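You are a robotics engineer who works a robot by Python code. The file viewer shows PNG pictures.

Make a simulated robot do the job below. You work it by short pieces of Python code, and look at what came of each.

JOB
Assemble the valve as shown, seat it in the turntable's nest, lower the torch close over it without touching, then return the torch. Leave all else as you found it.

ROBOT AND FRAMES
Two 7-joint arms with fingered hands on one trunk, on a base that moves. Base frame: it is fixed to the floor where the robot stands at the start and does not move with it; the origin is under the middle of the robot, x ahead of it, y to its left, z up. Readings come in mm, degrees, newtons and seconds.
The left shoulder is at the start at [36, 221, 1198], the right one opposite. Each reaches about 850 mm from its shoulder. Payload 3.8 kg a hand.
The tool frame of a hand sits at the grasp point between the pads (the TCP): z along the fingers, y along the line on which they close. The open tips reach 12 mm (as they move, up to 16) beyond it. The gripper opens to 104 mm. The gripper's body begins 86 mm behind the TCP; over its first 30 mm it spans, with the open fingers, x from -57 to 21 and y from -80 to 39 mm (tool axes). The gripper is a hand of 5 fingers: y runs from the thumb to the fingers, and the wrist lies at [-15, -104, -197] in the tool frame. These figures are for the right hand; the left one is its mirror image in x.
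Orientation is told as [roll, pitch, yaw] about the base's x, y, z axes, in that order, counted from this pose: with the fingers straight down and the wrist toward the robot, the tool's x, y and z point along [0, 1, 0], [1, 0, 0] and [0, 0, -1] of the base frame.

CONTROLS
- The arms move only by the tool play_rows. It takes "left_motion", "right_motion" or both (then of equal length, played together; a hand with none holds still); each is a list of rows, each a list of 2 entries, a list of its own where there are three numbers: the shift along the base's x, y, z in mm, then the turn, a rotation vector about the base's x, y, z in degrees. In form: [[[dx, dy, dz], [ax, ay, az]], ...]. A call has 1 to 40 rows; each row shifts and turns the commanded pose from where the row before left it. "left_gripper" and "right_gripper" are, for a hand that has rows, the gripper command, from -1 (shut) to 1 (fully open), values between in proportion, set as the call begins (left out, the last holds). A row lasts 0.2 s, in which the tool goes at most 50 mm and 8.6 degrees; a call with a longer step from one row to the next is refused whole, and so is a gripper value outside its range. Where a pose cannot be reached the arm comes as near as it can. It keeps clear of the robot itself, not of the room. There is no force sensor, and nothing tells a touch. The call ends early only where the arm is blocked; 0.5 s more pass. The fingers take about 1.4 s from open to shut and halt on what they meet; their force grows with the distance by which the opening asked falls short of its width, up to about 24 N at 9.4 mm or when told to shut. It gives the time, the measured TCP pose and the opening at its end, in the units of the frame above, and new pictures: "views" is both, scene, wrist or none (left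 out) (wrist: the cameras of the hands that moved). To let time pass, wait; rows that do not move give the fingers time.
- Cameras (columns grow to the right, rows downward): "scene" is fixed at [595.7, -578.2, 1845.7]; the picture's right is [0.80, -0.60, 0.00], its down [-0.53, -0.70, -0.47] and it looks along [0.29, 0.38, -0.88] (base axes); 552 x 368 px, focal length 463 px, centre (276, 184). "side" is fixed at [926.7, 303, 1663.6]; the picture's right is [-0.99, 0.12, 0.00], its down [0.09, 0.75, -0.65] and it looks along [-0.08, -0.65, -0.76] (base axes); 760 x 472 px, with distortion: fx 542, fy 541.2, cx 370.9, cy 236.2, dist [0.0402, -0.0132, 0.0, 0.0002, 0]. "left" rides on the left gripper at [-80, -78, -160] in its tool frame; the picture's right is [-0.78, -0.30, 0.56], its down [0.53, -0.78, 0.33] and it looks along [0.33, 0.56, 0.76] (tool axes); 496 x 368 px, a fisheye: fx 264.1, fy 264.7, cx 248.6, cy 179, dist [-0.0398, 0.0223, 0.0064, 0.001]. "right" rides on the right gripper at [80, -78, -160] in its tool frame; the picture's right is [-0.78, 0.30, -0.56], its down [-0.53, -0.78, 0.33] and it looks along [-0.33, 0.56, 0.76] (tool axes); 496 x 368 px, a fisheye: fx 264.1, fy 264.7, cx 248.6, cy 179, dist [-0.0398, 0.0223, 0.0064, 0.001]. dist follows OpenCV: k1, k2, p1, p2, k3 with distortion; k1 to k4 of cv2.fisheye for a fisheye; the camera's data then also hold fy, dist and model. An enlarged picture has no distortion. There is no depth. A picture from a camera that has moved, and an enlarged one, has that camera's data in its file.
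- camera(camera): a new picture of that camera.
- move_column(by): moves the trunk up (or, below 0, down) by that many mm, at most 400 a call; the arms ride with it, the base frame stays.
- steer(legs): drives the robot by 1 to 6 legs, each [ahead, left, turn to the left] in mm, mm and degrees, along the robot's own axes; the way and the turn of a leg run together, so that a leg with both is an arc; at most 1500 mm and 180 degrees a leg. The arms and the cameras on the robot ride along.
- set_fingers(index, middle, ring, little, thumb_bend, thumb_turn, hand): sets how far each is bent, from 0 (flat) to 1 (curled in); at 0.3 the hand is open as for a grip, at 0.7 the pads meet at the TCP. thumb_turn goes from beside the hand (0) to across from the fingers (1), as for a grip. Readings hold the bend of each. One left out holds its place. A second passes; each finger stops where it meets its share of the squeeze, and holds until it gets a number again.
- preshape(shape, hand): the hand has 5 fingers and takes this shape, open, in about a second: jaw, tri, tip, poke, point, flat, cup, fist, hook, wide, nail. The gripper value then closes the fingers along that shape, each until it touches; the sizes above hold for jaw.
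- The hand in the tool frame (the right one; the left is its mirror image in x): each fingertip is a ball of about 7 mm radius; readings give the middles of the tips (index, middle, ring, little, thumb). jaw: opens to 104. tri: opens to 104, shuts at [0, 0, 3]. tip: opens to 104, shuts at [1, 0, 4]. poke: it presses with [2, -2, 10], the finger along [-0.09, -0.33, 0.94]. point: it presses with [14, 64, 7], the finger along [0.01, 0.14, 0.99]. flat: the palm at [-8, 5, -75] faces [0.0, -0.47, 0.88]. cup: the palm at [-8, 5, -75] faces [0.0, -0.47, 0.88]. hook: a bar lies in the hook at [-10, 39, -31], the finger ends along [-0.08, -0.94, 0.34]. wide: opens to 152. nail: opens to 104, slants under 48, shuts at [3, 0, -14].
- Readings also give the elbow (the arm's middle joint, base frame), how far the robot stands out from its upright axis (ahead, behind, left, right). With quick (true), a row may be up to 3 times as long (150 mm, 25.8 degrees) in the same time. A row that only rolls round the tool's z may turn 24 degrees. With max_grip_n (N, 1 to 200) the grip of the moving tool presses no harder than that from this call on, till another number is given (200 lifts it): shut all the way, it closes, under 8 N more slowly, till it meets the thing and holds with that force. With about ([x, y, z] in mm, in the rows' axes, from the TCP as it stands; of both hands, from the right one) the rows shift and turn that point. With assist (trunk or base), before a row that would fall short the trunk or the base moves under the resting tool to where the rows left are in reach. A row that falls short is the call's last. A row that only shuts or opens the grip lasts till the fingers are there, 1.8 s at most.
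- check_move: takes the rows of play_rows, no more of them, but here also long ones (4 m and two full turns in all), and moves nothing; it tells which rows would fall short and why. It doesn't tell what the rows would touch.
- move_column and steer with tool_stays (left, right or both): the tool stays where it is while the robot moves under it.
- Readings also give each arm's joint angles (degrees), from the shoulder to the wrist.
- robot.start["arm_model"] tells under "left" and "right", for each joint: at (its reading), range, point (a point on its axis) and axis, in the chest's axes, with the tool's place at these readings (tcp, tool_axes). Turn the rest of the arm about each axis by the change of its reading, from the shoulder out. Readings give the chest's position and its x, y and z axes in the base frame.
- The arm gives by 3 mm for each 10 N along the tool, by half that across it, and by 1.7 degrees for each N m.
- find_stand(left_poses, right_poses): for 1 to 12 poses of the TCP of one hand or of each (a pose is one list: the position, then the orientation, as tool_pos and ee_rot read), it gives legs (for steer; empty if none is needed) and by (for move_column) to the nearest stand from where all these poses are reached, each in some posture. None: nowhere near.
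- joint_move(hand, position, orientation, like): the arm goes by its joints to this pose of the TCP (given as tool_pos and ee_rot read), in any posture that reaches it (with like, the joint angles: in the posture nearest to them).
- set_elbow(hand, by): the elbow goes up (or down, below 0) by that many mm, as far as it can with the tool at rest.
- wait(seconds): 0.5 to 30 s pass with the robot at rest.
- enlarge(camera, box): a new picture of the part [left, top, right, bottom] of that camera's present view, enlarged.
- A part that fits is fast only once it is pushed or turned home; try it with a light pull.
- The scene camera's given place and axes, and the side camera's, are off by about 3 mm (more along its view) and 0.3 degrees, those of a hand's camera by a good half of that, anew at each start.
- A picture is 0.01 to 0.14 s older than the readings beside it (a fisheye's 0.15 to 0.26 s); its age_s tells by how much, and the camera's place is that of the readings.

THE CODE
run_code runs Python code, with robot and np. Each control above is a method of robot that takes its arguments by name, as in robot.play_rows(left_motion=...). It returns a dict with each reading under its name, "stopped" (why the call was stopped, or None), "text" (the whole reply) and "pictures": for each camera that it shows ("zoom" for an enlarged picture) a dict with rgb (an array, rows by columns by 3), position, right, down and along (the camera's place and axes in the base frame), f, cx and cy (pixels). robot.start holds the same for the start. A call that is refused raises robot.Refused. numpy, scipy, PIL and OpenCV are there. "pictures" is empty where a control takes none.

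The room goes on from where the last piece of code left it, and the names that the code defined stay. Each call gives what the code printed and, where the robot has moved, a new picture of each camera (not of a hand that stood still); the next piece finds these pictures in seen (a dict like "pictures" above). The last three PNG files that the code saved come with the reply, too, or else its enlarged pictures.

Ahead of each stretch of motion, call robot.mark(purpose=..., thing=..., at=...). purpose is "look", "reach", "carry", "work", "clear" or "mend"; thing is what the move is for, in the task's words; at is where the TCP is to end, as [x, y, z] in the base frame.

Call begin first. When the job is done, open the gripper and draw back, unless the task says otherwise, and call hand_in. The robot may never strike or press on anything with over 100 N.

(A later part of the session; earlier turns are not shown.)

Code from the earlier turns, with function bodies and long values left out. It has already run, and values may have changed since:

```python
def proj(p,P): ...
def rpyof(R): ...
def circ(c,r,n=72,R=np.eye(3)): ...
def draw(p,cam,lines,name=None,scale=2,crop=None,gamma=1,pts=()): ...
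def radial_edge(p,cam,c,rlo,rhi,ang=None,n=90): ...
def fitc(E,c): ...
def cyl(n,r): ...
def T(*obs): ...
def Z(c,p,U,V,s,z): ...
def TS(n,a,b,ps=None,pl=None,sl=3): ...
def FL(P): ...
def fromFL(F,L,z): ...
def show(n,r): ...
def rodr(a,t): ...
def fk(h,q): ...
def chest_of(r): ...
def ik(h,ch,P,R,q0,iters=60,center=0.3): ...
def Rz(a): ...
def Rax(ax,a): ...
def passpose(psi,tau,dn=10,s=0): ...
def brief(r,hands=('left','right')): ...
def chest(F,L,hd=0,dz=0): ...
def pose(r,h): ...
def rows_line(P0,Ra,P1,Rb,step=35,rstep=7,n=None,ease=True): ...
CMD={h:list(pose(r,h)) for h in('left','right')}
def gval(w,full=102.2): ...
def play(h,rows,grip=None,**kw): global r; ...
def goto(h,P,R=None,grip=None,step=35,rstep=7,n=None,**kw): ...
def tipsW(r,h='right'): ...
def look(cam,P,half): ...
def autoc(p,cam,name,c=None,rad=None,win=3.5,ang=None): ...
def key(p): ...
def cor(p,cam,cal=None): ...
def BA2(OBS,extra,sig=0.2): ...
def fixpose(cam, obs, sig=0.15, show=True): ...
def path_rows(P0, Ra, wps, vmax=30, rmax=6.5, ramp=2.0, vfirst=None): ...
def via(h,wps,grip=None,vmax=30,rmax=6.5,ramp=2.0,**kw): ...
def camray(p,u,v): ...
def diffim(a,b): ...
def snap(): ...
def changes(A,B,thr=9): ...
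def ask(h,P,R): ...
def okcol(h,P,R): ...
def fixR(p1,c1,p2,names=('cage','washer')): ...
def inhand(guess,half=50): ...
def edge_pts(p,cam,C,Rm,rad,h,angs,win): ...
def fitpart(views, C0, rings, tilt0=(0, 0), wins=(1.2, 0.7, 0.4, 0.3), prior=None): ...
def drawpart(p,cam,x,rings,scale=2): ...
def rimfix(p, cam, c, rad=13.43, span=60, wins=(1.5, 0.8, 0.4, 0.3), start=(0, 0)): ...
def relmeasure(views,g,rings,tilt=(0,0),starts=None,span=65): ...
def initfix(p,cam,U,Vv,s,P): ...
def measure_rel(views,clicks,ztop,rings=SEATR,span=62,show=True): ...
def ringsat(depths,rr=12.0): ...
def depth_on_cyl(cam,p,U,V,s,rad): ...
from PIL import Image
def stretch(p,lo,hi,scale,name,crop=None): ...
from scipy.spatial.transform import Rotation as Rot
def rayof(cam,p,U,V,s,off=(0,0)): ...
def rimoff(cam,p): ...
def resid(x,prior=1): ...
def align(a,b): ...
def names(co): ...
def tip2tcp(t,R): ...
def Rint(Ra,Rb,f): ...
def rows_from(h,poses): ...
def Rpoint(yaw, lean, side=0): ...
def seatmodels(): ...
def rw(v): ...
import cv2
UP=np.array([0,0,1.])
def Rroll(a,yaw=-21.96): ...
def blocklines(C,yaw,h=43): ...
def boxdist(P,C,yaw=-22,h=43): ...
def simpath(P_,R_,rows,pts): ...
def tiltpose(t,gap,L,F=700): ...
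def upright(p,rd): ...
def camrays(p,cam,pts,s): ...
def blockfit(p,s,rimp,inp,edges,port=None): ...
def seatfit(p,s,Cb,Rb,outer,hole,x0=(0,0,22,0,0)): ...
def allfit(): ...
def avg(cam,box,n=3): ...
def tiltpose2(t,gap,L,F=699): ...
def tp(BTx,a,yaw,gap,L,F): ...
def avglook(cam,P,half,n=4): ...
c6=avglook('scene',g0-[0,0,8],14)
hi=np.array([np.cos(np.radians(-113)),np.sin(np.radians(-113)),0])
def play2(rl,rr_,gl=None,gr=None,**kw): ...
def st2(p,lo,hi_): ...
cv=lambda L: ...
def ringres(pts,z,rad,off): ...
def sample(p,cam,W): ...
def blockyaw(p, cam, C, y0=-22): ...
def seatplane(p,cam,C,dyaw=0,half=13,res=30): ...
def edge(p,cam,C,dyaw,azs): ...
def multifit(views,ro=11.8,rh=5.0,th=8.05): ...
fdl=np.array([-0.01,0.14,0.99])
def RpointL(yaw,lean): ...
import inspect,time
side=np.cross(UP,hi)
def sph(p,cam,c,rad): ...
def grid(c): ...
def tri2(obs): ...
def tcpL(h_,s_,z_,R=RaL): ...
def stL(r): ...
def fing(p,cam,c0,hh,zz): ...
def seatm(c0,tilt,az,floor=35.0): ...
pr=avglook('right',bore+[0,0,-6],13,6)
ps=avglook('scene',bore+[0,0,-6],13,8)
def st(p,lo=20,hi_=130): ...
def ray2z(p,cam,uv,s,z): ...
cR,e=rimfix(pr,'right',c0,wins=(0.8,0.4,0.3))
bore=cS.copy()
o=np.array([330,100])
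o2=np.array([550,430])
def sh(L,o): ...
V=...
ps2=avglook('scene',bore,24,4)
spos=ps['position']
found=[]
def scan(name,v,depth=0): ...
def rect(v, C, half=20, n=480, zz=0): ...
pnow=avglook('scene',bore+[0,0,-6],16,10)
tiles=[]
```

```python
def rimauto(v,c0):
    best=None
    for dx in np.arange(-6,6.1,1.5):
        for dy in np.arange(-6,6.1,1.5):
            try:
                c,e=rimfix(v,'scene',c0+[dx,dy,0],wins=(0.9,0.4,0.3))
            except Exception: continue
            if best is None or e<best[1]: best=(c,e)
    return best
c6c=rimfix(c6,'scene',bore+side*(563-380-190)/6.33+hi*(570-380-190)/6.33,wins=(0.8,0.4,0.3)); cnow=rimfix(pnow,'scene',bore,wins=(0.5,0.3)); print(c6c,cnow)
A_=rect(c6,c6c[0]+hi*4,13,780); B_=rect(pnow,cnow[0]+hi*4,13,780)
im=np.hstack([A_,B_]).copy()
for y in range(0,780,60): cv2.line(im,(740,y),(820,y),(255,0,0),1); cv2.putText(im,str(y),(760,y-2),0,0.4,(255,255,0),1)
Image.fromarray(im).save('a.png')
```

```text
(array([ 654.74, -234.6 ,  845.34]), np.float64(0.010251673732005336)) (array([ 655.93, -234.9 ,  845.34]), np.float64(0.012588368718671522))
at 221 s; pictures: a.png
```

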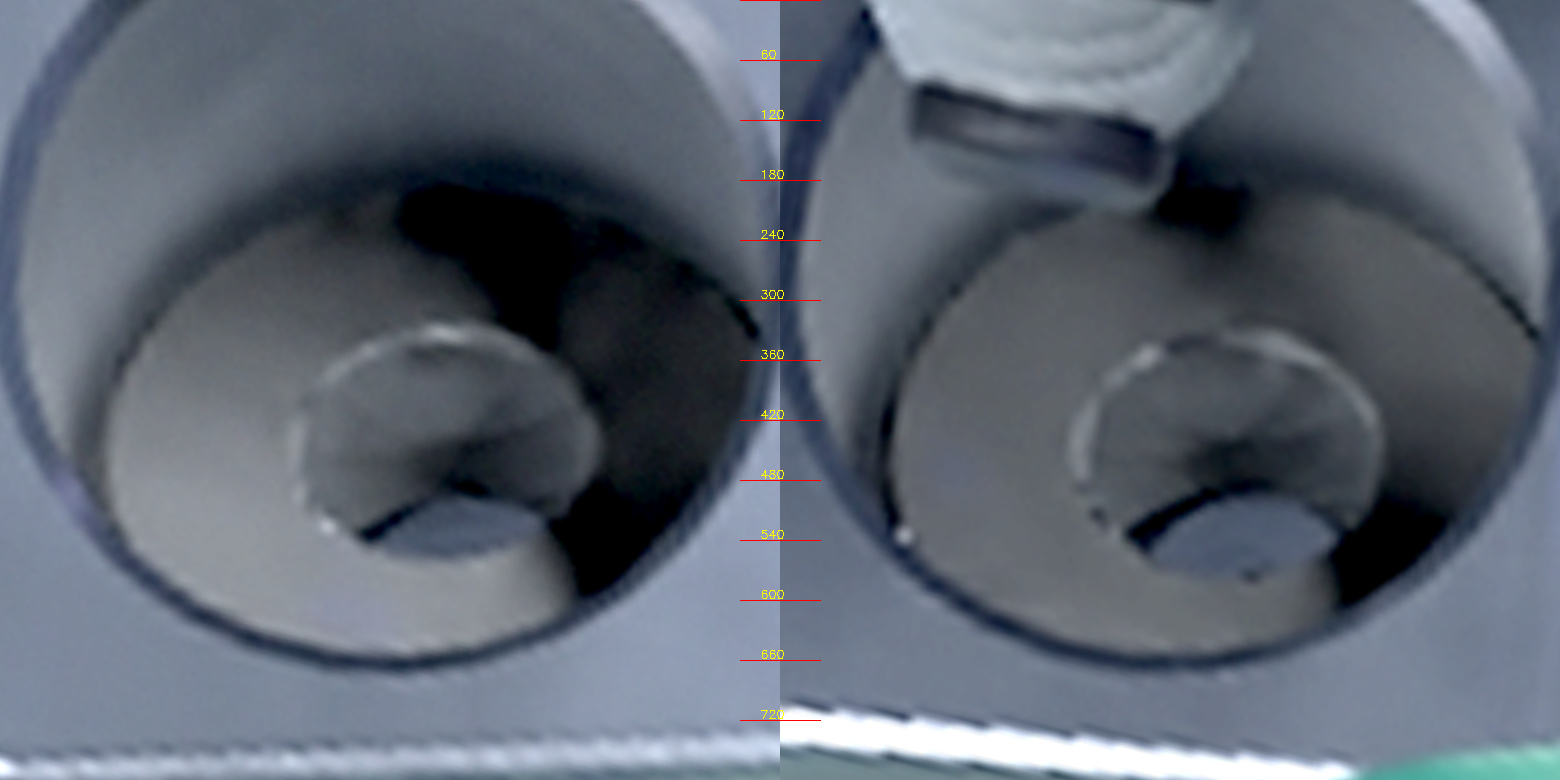

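```python
az=-119.3; hi=np.array([np.cos(np.radians(az)),np.sin(np.radians(az)),0]); side=np.cross(UP,hi); bore=cnow[0].copy()
def Rside(beta,lean=0):
    R=RpointL(az+90,lean); ax=np.cross(-UP,hi)
    return Rot.from_rotvec(np.radians(beta)*ax).as_matrix()@R
Rs=Rside(12); print(rpyof(Rs), Rs@fdl, (Rs@fdl)@hi)
TIPL2=np.array([-14.6,64.0,-1.0])
for z_ in (16,-13,-45): print(ask('left',tcpL(5,0,z_,Rs),Rs))
# path: swing about the fingertip
t0=CMD['left'][0]+CMD['left'][1]@TIPL2; t1=bore+hi*1.0+UP*13
n=14; ss=(1-np.cos(np.pi*np.arange(1,n+1)/n))/2*0.5+np.arange(1,n+1)/n*0.5
poses=[]
for s_ in ss:
    R=Rint(CMD['left'][1],Rs,s_); t=t0+(t1-t0)*s_**1.5; poses.append((t-R@TIPL2,R))
rows=rows_from('left',poses); print(max(np.linalg.norm(x[1]) for x in rows))
print(robot.check_move(left_motion=rows)['text'][:400])
```

```text
[-11.54   7.88 -30.94] [-0.1  -0.18 -0.98] 0.2078908986090151
every row is in reach
every row is in reach
every row is in reach
8.045617176906868
every row is in reach
left fingertips at the last pose, as now bent (base frame): [[655.0, -236.0, 858.0], [619.0, -174.0, 919.0], [625.0, -159.0, 922.0], [632.0, -148.0, 923.0], [631.0, -220.0, 890.0]]
at 221 s; pictures: scene, side
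```

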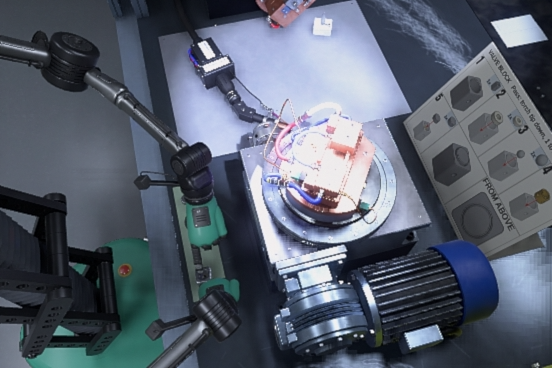

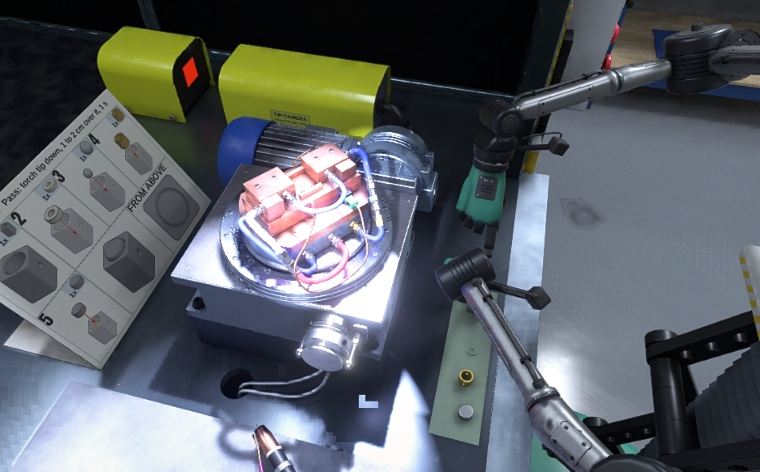

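```python
robot.mark(purpose='mend',thing='tilted seat in the valve block',at=[float(v) for v in poses[-1][0]])
r=play('left',rows); stL(r)
pr=avglook('right',bore+[0,0,5],22,3); ps=avglook('scene',bore+[0,0,5],22,5); pl=avglook('left',bore+[0,0,5],22,3)
tl=CMD['left'][0]+CMD['left'][1]@TIPL2
cS=rimfix(ps,'scene',bore)[0]; cR=rimfix(pr,'right',cR)[0]; cL=rimfix(pl,'left',bore)[0]; print(cS,cR,cL)
for p_,cam,c_,nm,sc in((pr,'right',cR,'a.png',1.8),(ps,'scene',cS,'b.png',2.2),(pl,'left',cL,'c.png',1.8)):
    t_=tl+(c_-bore); draw(p_,cam,[circ(c_,13.45),sph(p_,cam,t_,7),np.array([t_,t_-Rs@fdl*14])],nm,scale=sc,gamma=0.6)
```

```text
t 223.6 stop None | cmd [ 607.86 -190.81  863.25] [-11.54   7.88 -30.94] | read [ 606.8 -193.2  864.3] [-11.6, 8.0, -31.0] gap 0.1
 tips [[-14.2, 62.5, -0.5], [9.6, -6.7, -57.1], [25.5, -10.1, -62.9], [37.0, -10.2, -66.5], [-17.9, 31.7, -27.5]] q [18.7, 8.7, -65.0, 98.7, 0.5, -74.1, 63.2]
 defl hi/side/z [2.6 0.2 1. ] rot about hi/side/z [-0.1 -0.1 -0. ] | tip read [ 3.3 -1.3 13.6] rigid [ 3.7  0.2 13.9] F~ 3 bend None
[ 656.54 -234.53  845.34] [ 654.82 -235.48  845.34] [ 656.51 -234.14  845.34]
at 224 s; pictures: scene, left, side, a.png, b.png, c.png
```

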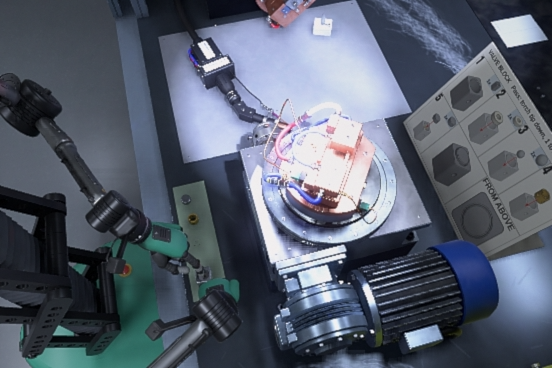

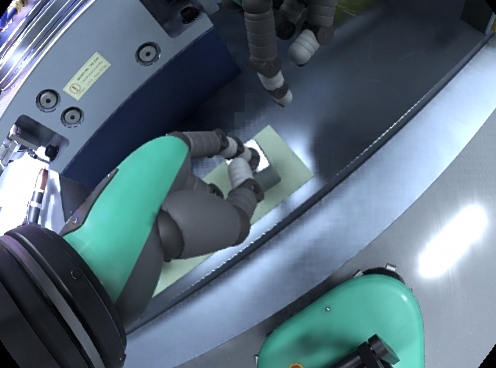

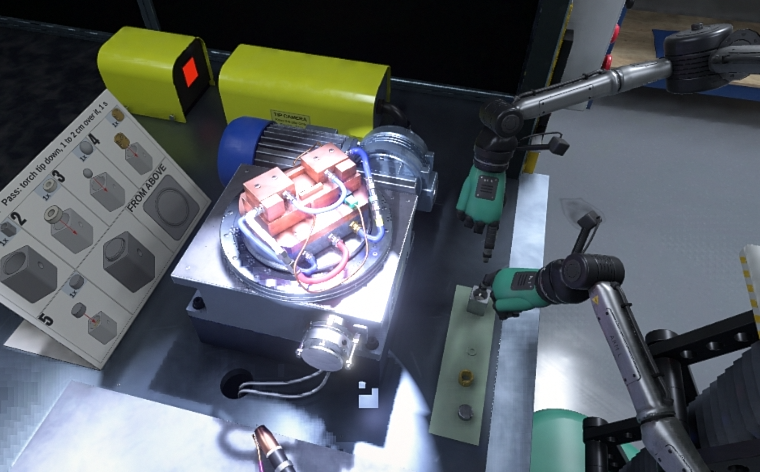

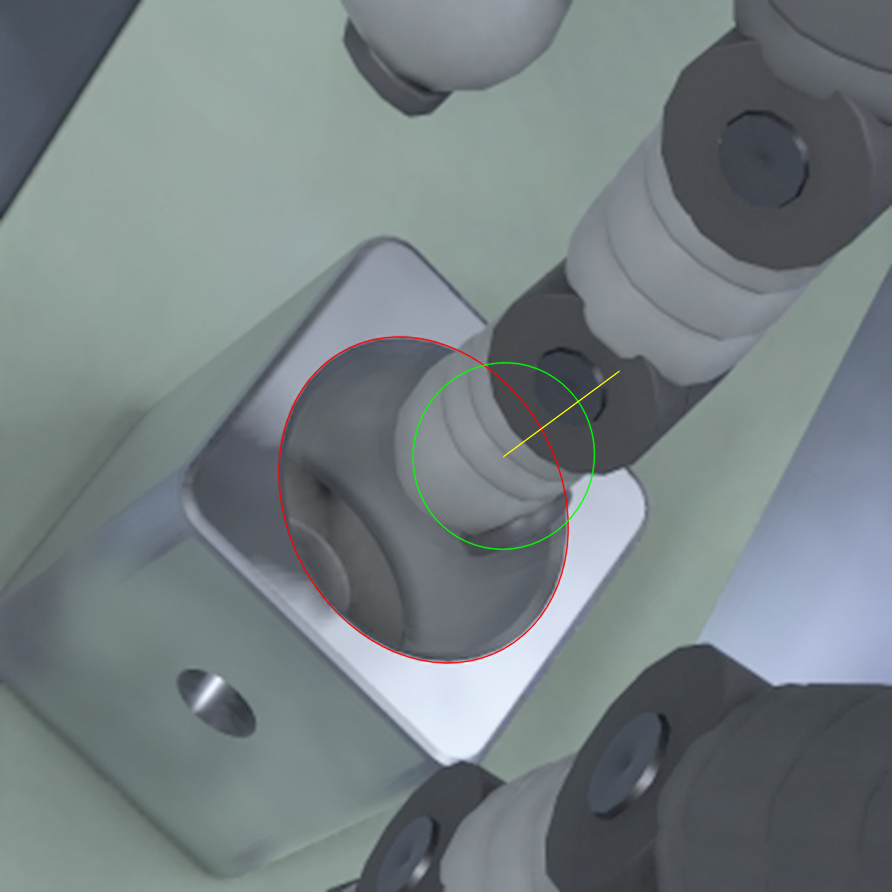

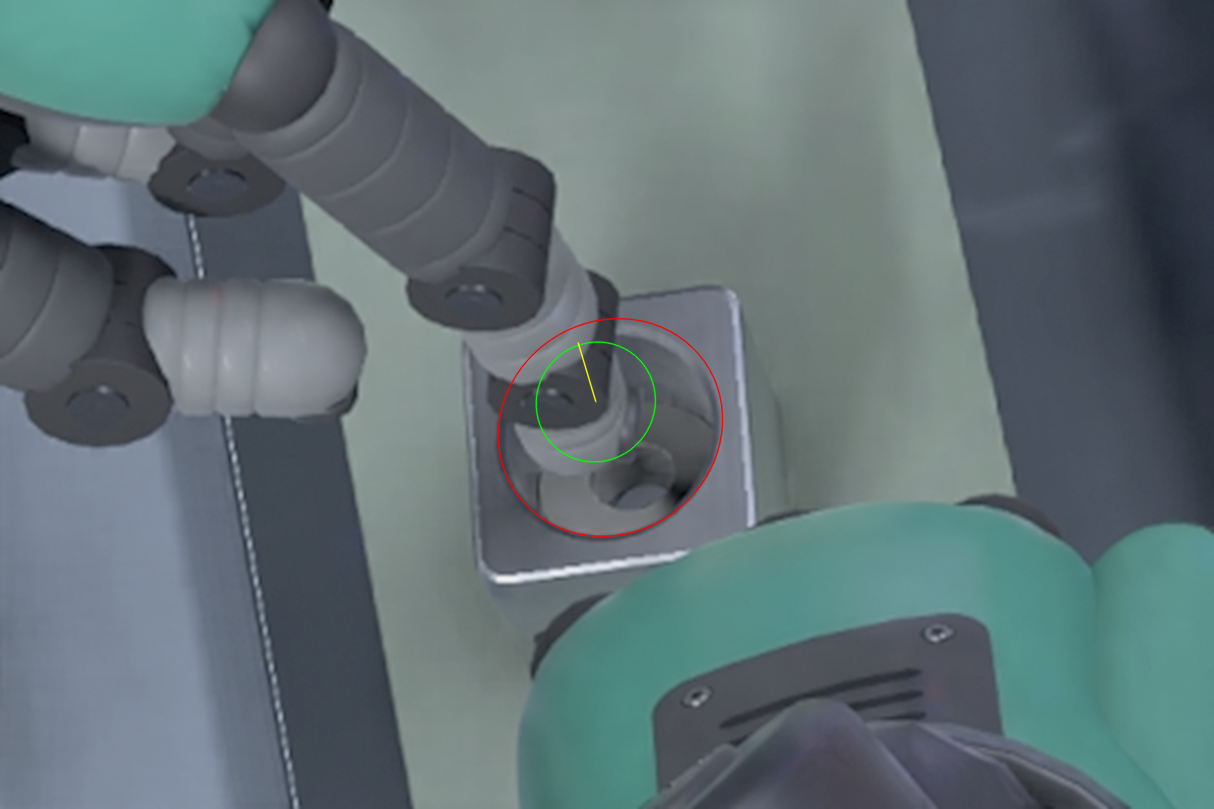

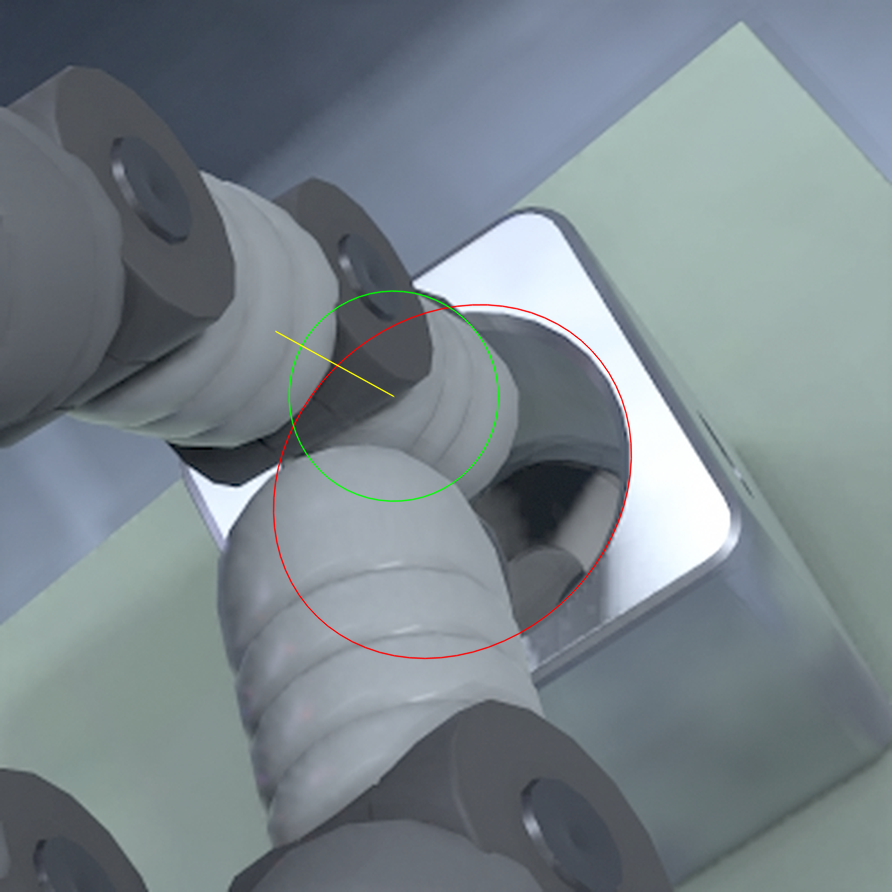

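```python
robot.mark(purpose='mend',thing='tilted seat in the valve block',at=[float(v) for v in tcpL(4.5,2.4,-16.5,Rs)])
rows=rows_from('left',[(tcpL(*a,Rs),Rs) for a in((1.2,1.6,8),(1.9,2.6,0),(3.0,2.7,-7),(3.9,2.7,-11.5),(4.2,2.6,-14),(4.6,2.4,-16.5))])
r=play('left',rows); stL(r)
def peek(hh=5.3,ss_=0,zz=-13.5):
    global pr,ps,pl,cS,cR,cL
    pr=avglook('right',bore,20,3); ps=avglook('scene',bore,20,5); pl=avglook('left',bore,20,2)
    cS=rimfix(ps,'scene',cS if np.linalg.norm(cS-bore)<0.3 else bore,span=40)[0]; cR=rimfix(pr,'right',cR)[0]; cL=rimfix(pl,'left',cL)[0]; print('rim',np.round([(cS-bore)@hi,(cS-bore)@side],2),cR,cL)
    out=[]
    for p_,cam,c_,sc in((pr,'right',cR,1.6),(ps,'scene',cS,3),(pl,'left',cL,1.6)):
        t_=c_+hi*hh+side*ss_+UP*zz; im=draw(p_,cam,[circ(c_,13.45),sph(p_,cam,t_,7),circ(t_-Rs@fdl*6,7)],None,scale=sc,gamma=0.55)
        u,v=(proj(cor(p_,cam),[c_])[0]*sc).astype(int); u=min(max(u,270),im.shape[1]-270); v=min(max(v,270),im.shape[0]-270); out.append(im[v-270:v+270,u-270:u+270])
    Image.fromarray(np.hstack(out)).save('a.png')
peek()
```

```text
t 225.0 stop None | cmd [ 608.19 -195.12  833.75] [-11.54   7.88 -30.94] | read [ 608.3 -196.1  837.1] [-11.7, 7.8, -31.2] gap 95.8
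 tips [[-14.2, 62.5, -0.5], [9.6, -6.7, -57.1], [25.5, -10.1, -62.9], [37.0, -10.2, -66.5], [-17.9, 31.7, -27.5]] q [18.0, 7.6, -65.6, 93.2, -0.8, -69.1, 63.7]
 defl hi/side/z [0.8 0.6 3.3] rot about hi/side/z [ 0.1 -0.2 -0.2] | tip read [  5.3   1.4 -13.4] rigid [  5.7   2.9 -13. ] F~ 11 bend None
rim [-0.01 -0.04] [ 655.13 -235.18  845.34] [ 656.14 -234.3   845.34]
at 225 s; pictures: scene, left, side, a.png
```

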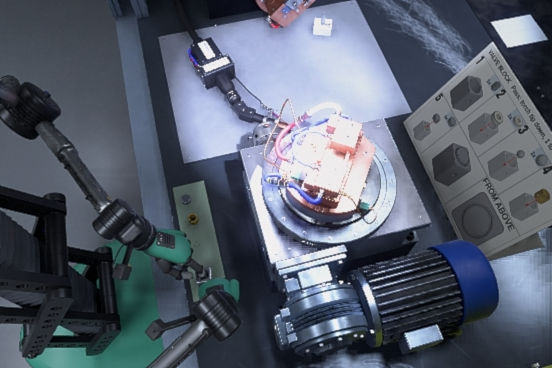

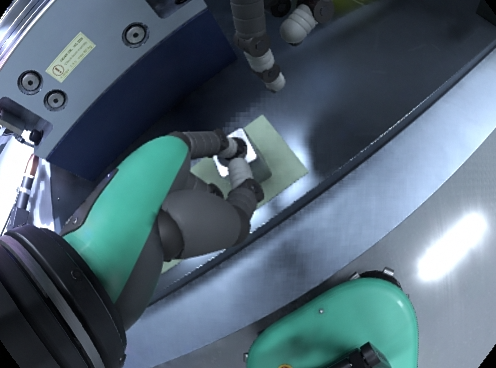

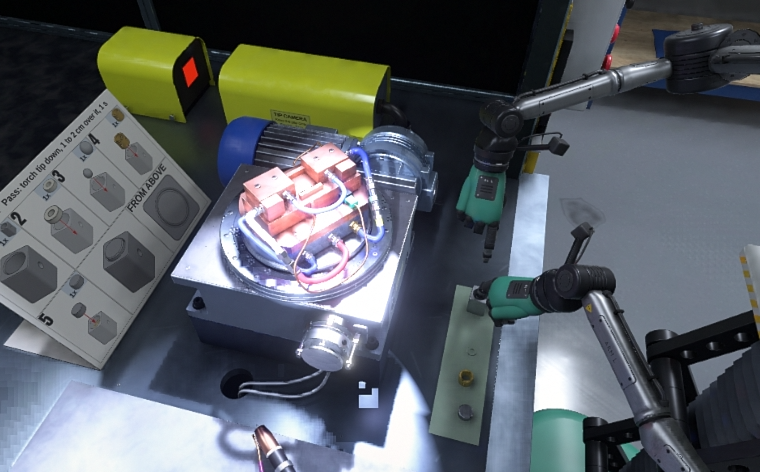

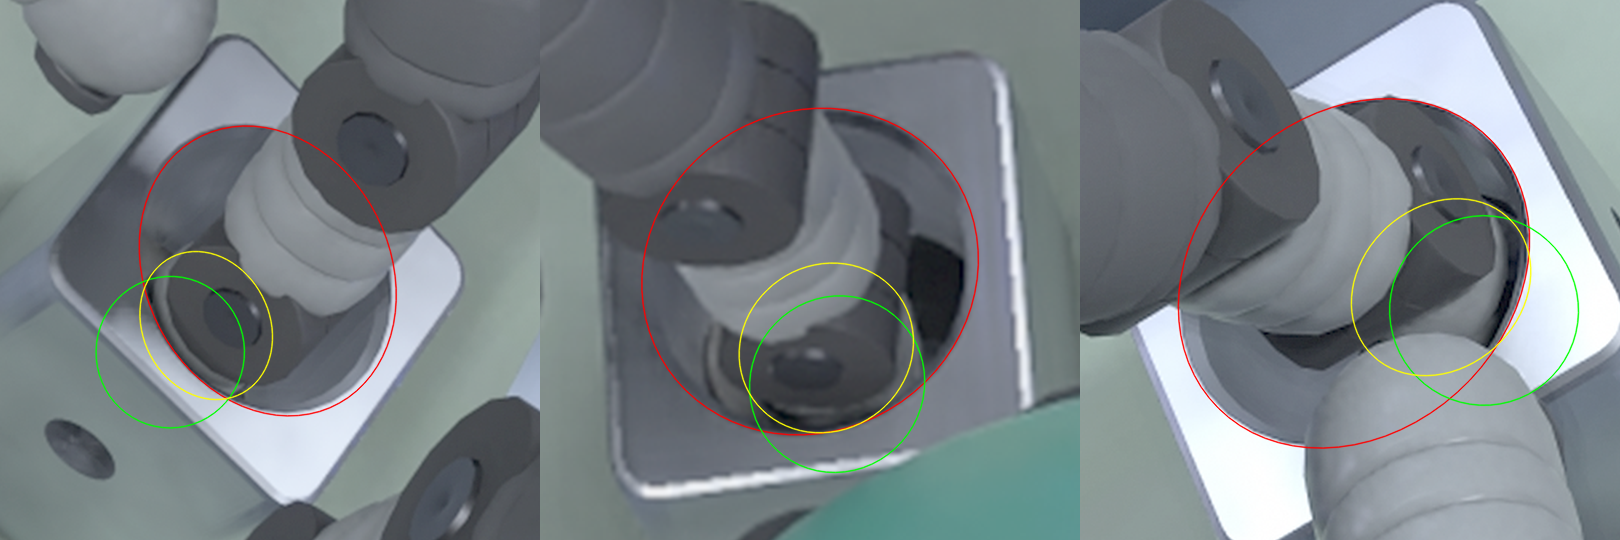

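```python
def pp(z_): return tcpL(4.6+0.15*(-16.5-z_),2.4-0.13*(-16.5-z_),z_,Rs)
robot.mark(purpose='mend',thing='tilted seat in the valve block',at=[float(v) for v in pp(-31)])
r=play('left',rows_from('left',[(pp(z_),Rs) for z_ in(-20,-24,-28,-31)])); stL(r); print(r['left_bend'],r['chest position'])
peek()
```

```text
t 226.3 stop None | cmd [ 605.49 -196.09  819.25] [-11.54   7.88 -30.94] | read [ 607.5 -197.3  831.9] [-12.6, 4.9, -30.8] gap 0.0
 tips [[-13.3, 63.3, -0.3], [9.6, -6.7, -57.1], [25.5, -10.1, -62.9], [37.0, -10.2, -66.5], [-17.9, 31.7, -27.5]] q [16.8, 8.1, -66.3, 93.0, -4.5, -66.1, 65.8]
 defl hi/side/z [ 0.1  2.3 12.6] rot about hi/side/z [ 2.9 -1.1  0.3] | tip read [  5.5   2.3 -15.7] rigid [  6.6   3.1 -14.8] F~ 42 bend None
[0.28, 1.0, 1.0, 1.0, 1.0, 0.87] [326.4, 56.1, 1322.8]
rim [0.47 0.41] [ 655.88 -235.18  845.34] [ 655.84 -234.31  845.34]
at 226 s; pictures: scene, left, side, a.png
```

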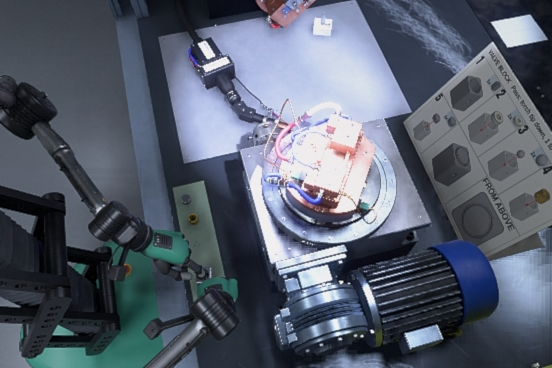

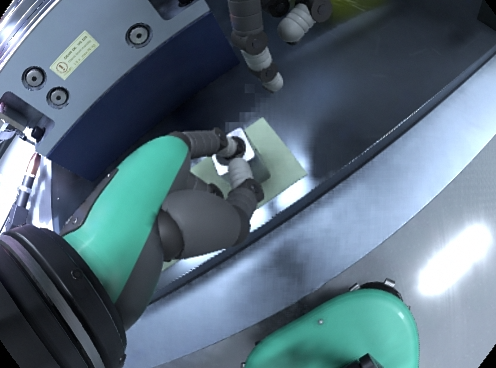

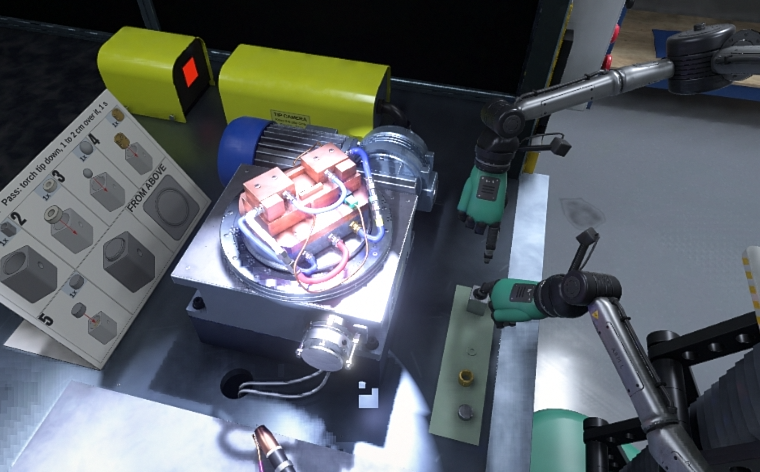

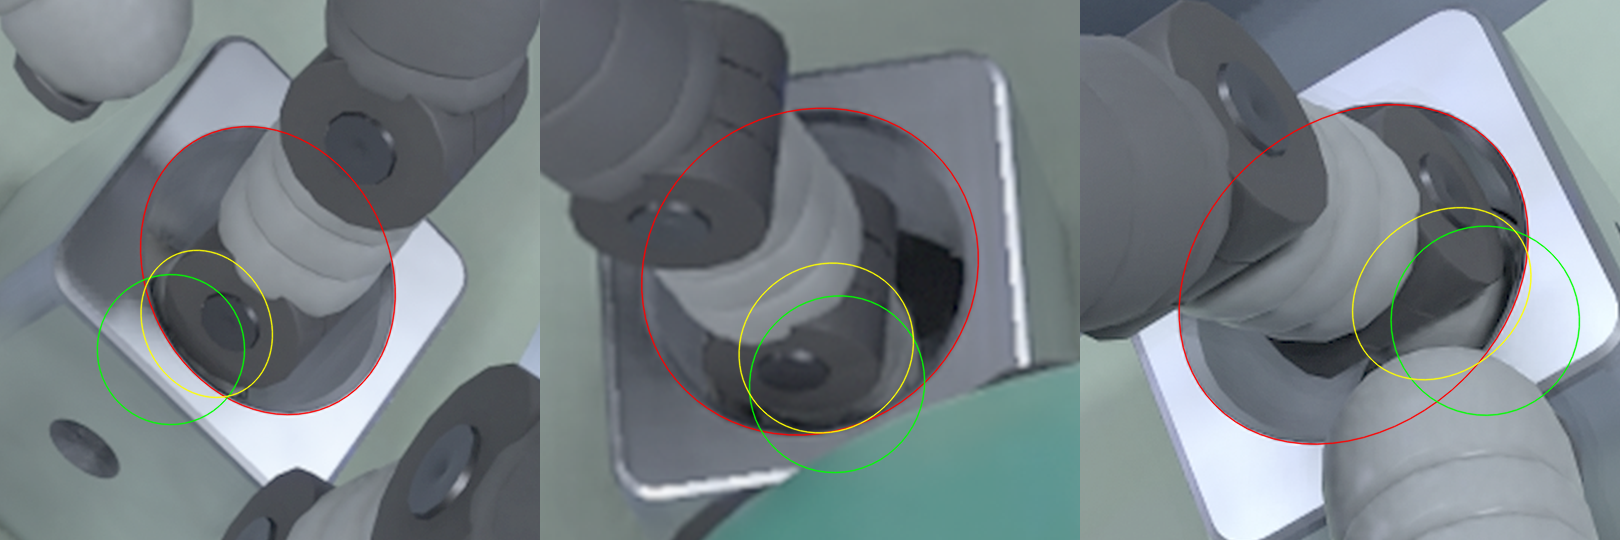

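```python
def pp(z_): return tcpL(6.78+0.13*(-31-z_),0.5-0.09*(-31-z_),z_,Rs)
robot.mark(purpose='mend',thing='tilted seat in the valve block',at=[float(v) for v in pp(-41)])
r=play('left',rows_from('left',[(pp(z_),Rs) for z_ in(-33,-35,-37,-39,-41)])); stL(r); print(r['left_bend'],r['chest position'])
peek()
```

```text
t 227.7 stop None | cmd [ 604.05 -196.78  809.25] [-11.54   7.88 -30.94] | read [ 606.4 -198.7  830.1] [-13.2, 2.8, -30.1] gap 96.1
 tips [[-13.3, 63.3, -0.3], [9.6, -6.7, -57.1], [25.5, -10.1, -62.9], [37.0, -10.2, -66.5], [-17.9, 31.7, -27.5]] q [15.9, 8.1, -66.6, 92.5, -7.4, -64.1, 67.7]
 defl hi/side/z [ 0.5  3.  20.8] rot about hi/side/z [ 5.  -1.8  1. ] | tip read [  6.4   2.3 -15. ] rigid [  7.5   3.  -14.1] F~ 69 bend None
[0.29, 1.0, 1.0, 1.0, 1.0, 0.87] [325.4, 58.7, 1323.1]
rim [0.66 0.59] [ 654.93 -236.46  845.34] [ 656.13 -236.07  845.34]
at 228 s; pictures: scene, left, side, a.png
```

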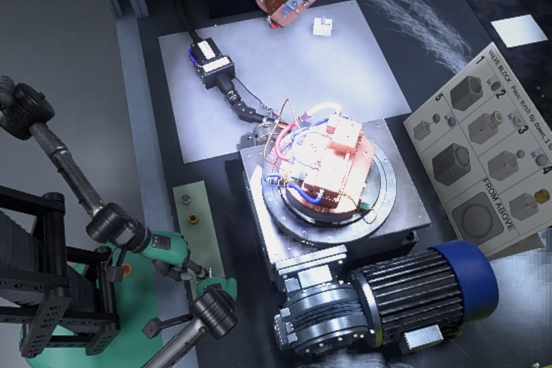

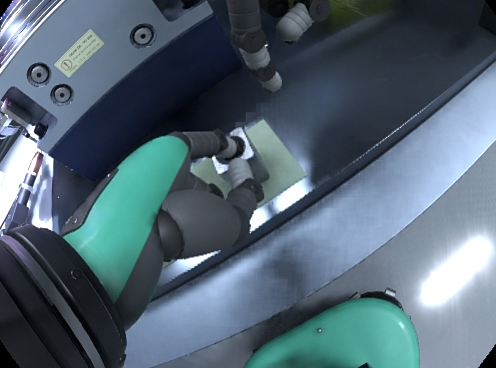

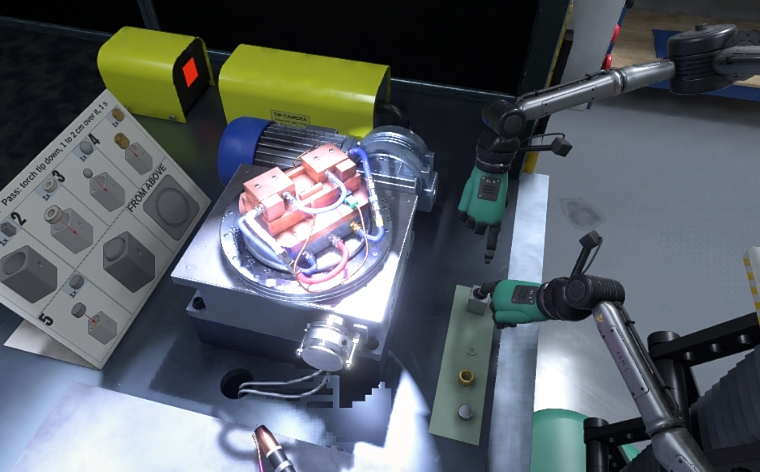

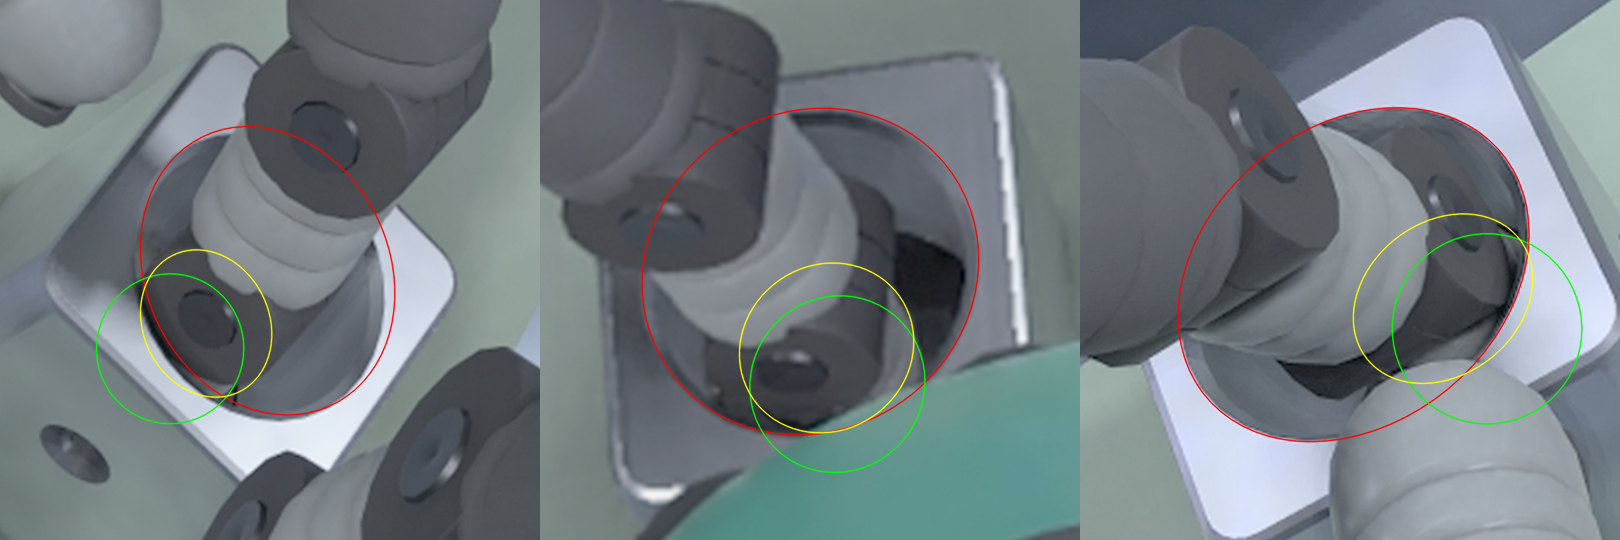

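```python
def pp(z_): return tcpL(8.08+0.05*(-41-z_),-0.4-0.25*(-41-z_),z_,Rs)
robot.mark(purpose='mend',thing='tilted seat in the valve block',at=[float(v) for v in pp(-45.5)])
r=play('left',rows_from('left',[(pp(z_),Rs) for z_ in(-42,-43,-44,-44.8,-45.5)])); stL(r); print(r['left_bend'],r['chest position'])
peek()
```

```text
t 228.9 stop None | cmd [ 602.96 -196.43  804.75] [-11.54   7.88 -30.94] | read [ 605.7 -197.5  827.1] [-13.5, 2.2, -30.1] gap 0.3
 tips [[-13.6, 64.6, -0.5], [9.6, -6.7, -57.1], [25.5, -10.1, -62.9], [37.0, -10.2, -66.5], [-17.9, 31.7, -27.5]] q [15.3, 8.5, -66.8, 92.7, -8.4, -63.4, 68.4]
 defl hi/side/z [-0.4  2.9 22.3] rot about hi/side/z [ 5.6 -2.1  1. ] | tip read [  6.    2.4 -17.1] rigid [  6.8   1.8 -16.3] F~ 74 bend None
[0.27, 1.0, 1.0, 1.0, 1.0, 0.87] [325.1, 58.7, 1323.3]
rim [ 0.52 -0.06] [ 656.18 -237.64  845.34] [ 654.54 -234.42  845.34]
at 229 s; pictures: scene, left, side, a.png
```

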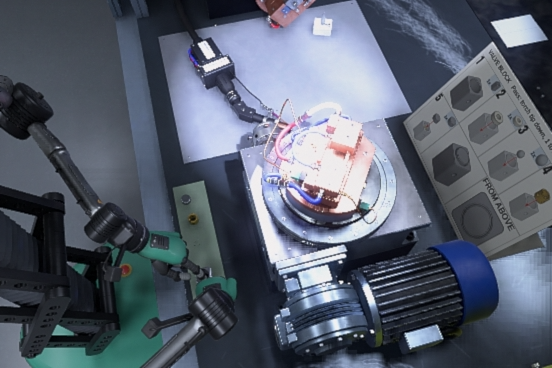

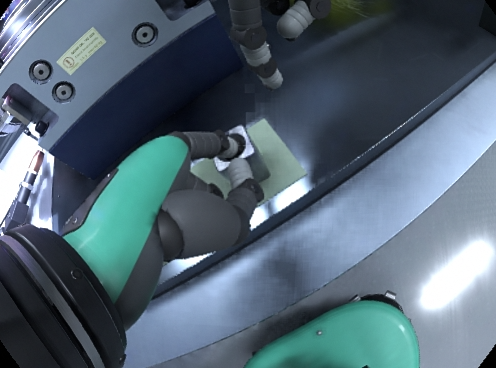

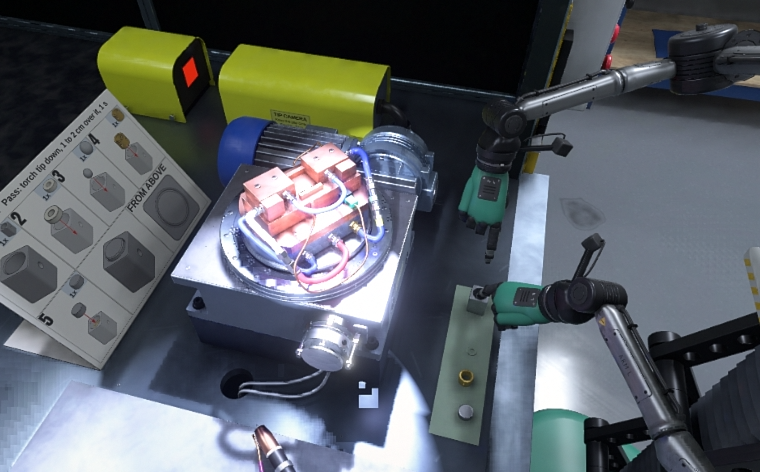

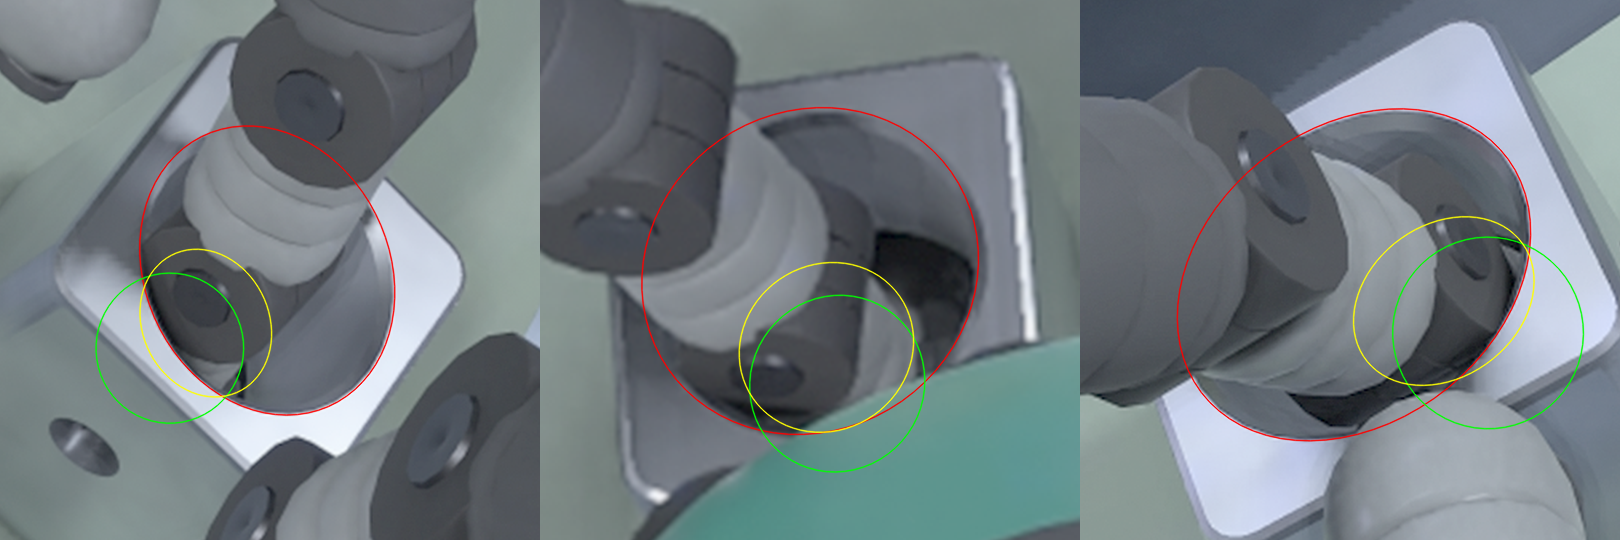

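```python
def roll_rows(h,piv,axis,deg,n):
    P0,R0_=CMD[h]; out=[]
    for k in range(1,n+1):
        Q=Rot.from_rotvec(np.radians(deg*k/n)*axis).as_matrix(); out.append((piv+Q@(P0-piv),Q@R0_))
    return out
piv=bore+hi*5.8+side*1.5+UP*-17
ax=np.cross(UP,side)   # turns UP toward +side
ps_=roll_rows('left',piv,ax,10,5); print(rpyof(ps_[-1][1]))
robot.mark(purpose='mend',thing='tilted seat in the valve block',at=[float(v) for v in ps_[-1][0]])
r=play('left',rows_from('left',ps_)); stL(r); print(r['left_bend'],r['chest position'])
peek()
```

```text
[-11.84  17.88 -31.01]
t 230.4 stop None | cmd [ 600.27 -194.92  816.66] [-11.84  17.88 -31.01] | read [ 606.1 -197.6  838.4] [-13.3, 11.7, -29.9] gap 0.3
 tips [[-14.1, 64.6, -0.3], [9.6, -6.7, -57.1], [25.5, -10.1, -62.9], [37.0, -10.2, -66.5], [-17.9, 31.7, -27.5]] q [18.4, 5.9, -63.1, 91.3, 3.5, -70.7, 62.4]
 defl hi/side/z [-0.5  6.4 21.7] rot about hi/side/z [ 6.1 -1.5  1.5] | tip read [  6.2   2.1 -16.6] rigid [  6.5   1.7 -15.7] F~ 72 bend None
[0.27, 1.0, 1.0, 1.0, 1.0, 0.87] [326.1, 57.3, 1322.8]
rim [ 0.65 -1.21] [ 655.97 -236.36  845.34] [ 653.97 -234.67  845.34]
at 230 s; pictures: scene, left, side, a.png
```

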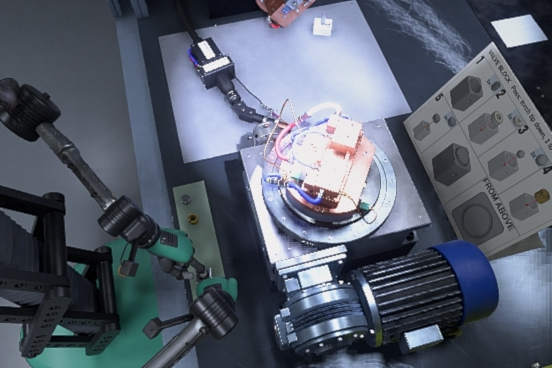

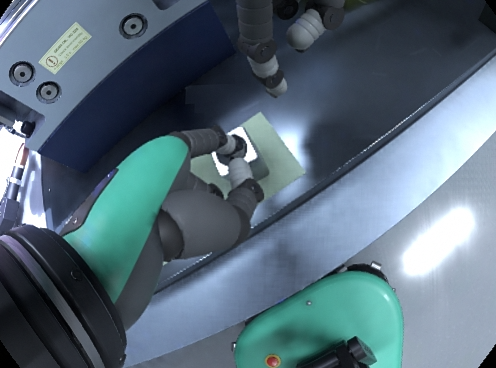

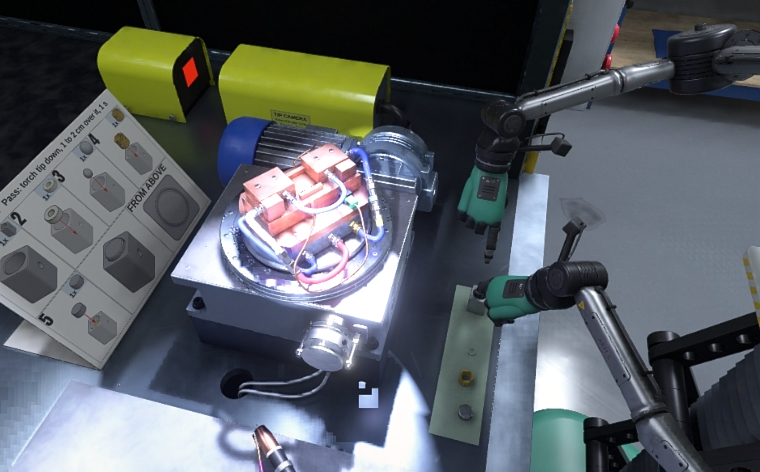

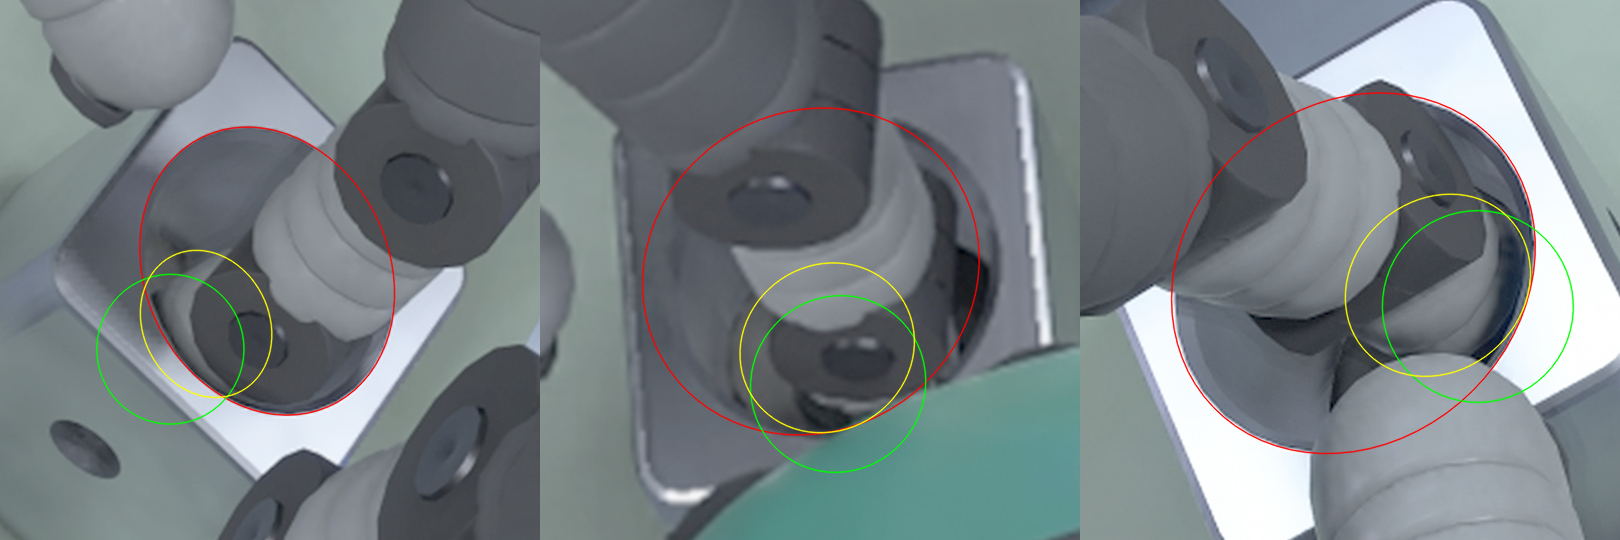

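```python
tc=CMD['left'][0]+CMD['left'][1]@TIPL2-bore; print(np.round([tc@hi,tc@side,tc[2]],1))
d=hi*0.5+side*-1.3+UP*-4.5
robot.mark(purpose='mend',thing='tilted seat in the valve block',at=[float(v) for v in CMD['left'][0]+d])
r=play('left',[[list(map(float,d/6)),[0,0,0]]]*6); stL(r); print(r['left_bend'],r['chest position'])
cS=bore+hi*0.6+side*0.4
peek()
```

```text
[  8.3  -6.4 -44.5]
t 231.9 stop None | cmd [ 598.89 -194.72  812.16] [-11.84  17.88 -31.01] | read [ 607.  -200.3  837.5] [-13.7, 10.9, -29.9] gap 0.3
 tips [[-14.7, 63.8, 0.4], [9.6, -6.7, -57.1], [25.5, -10.1, -62.9], [37.0, -10.2, -66.5], [-17.9, 31.7, -27.5]] q [18.1, 6.0, -63.2, 91.4, 2.6, -69.8, 62.8]
 defl hi/side/z [ 0.9  9.8 25.3] rot about hi/side/z [ 6.9 -1.9  1.6] | tip read [  8.8   3.5 -16.9] rigid [  8.4   3.9 -15.6] F~ 84 bend None
[0.28, 1.0, 1.0, 1.0, 1.0, 0.87] [326.3, 58.2, 1322.9]
rim [ 0.27 -2.08] [ 656.16 -236.78  845.34] [ 653.51 -234.1   845.34]
at 232 s; pictures: scene, side, a.png
```

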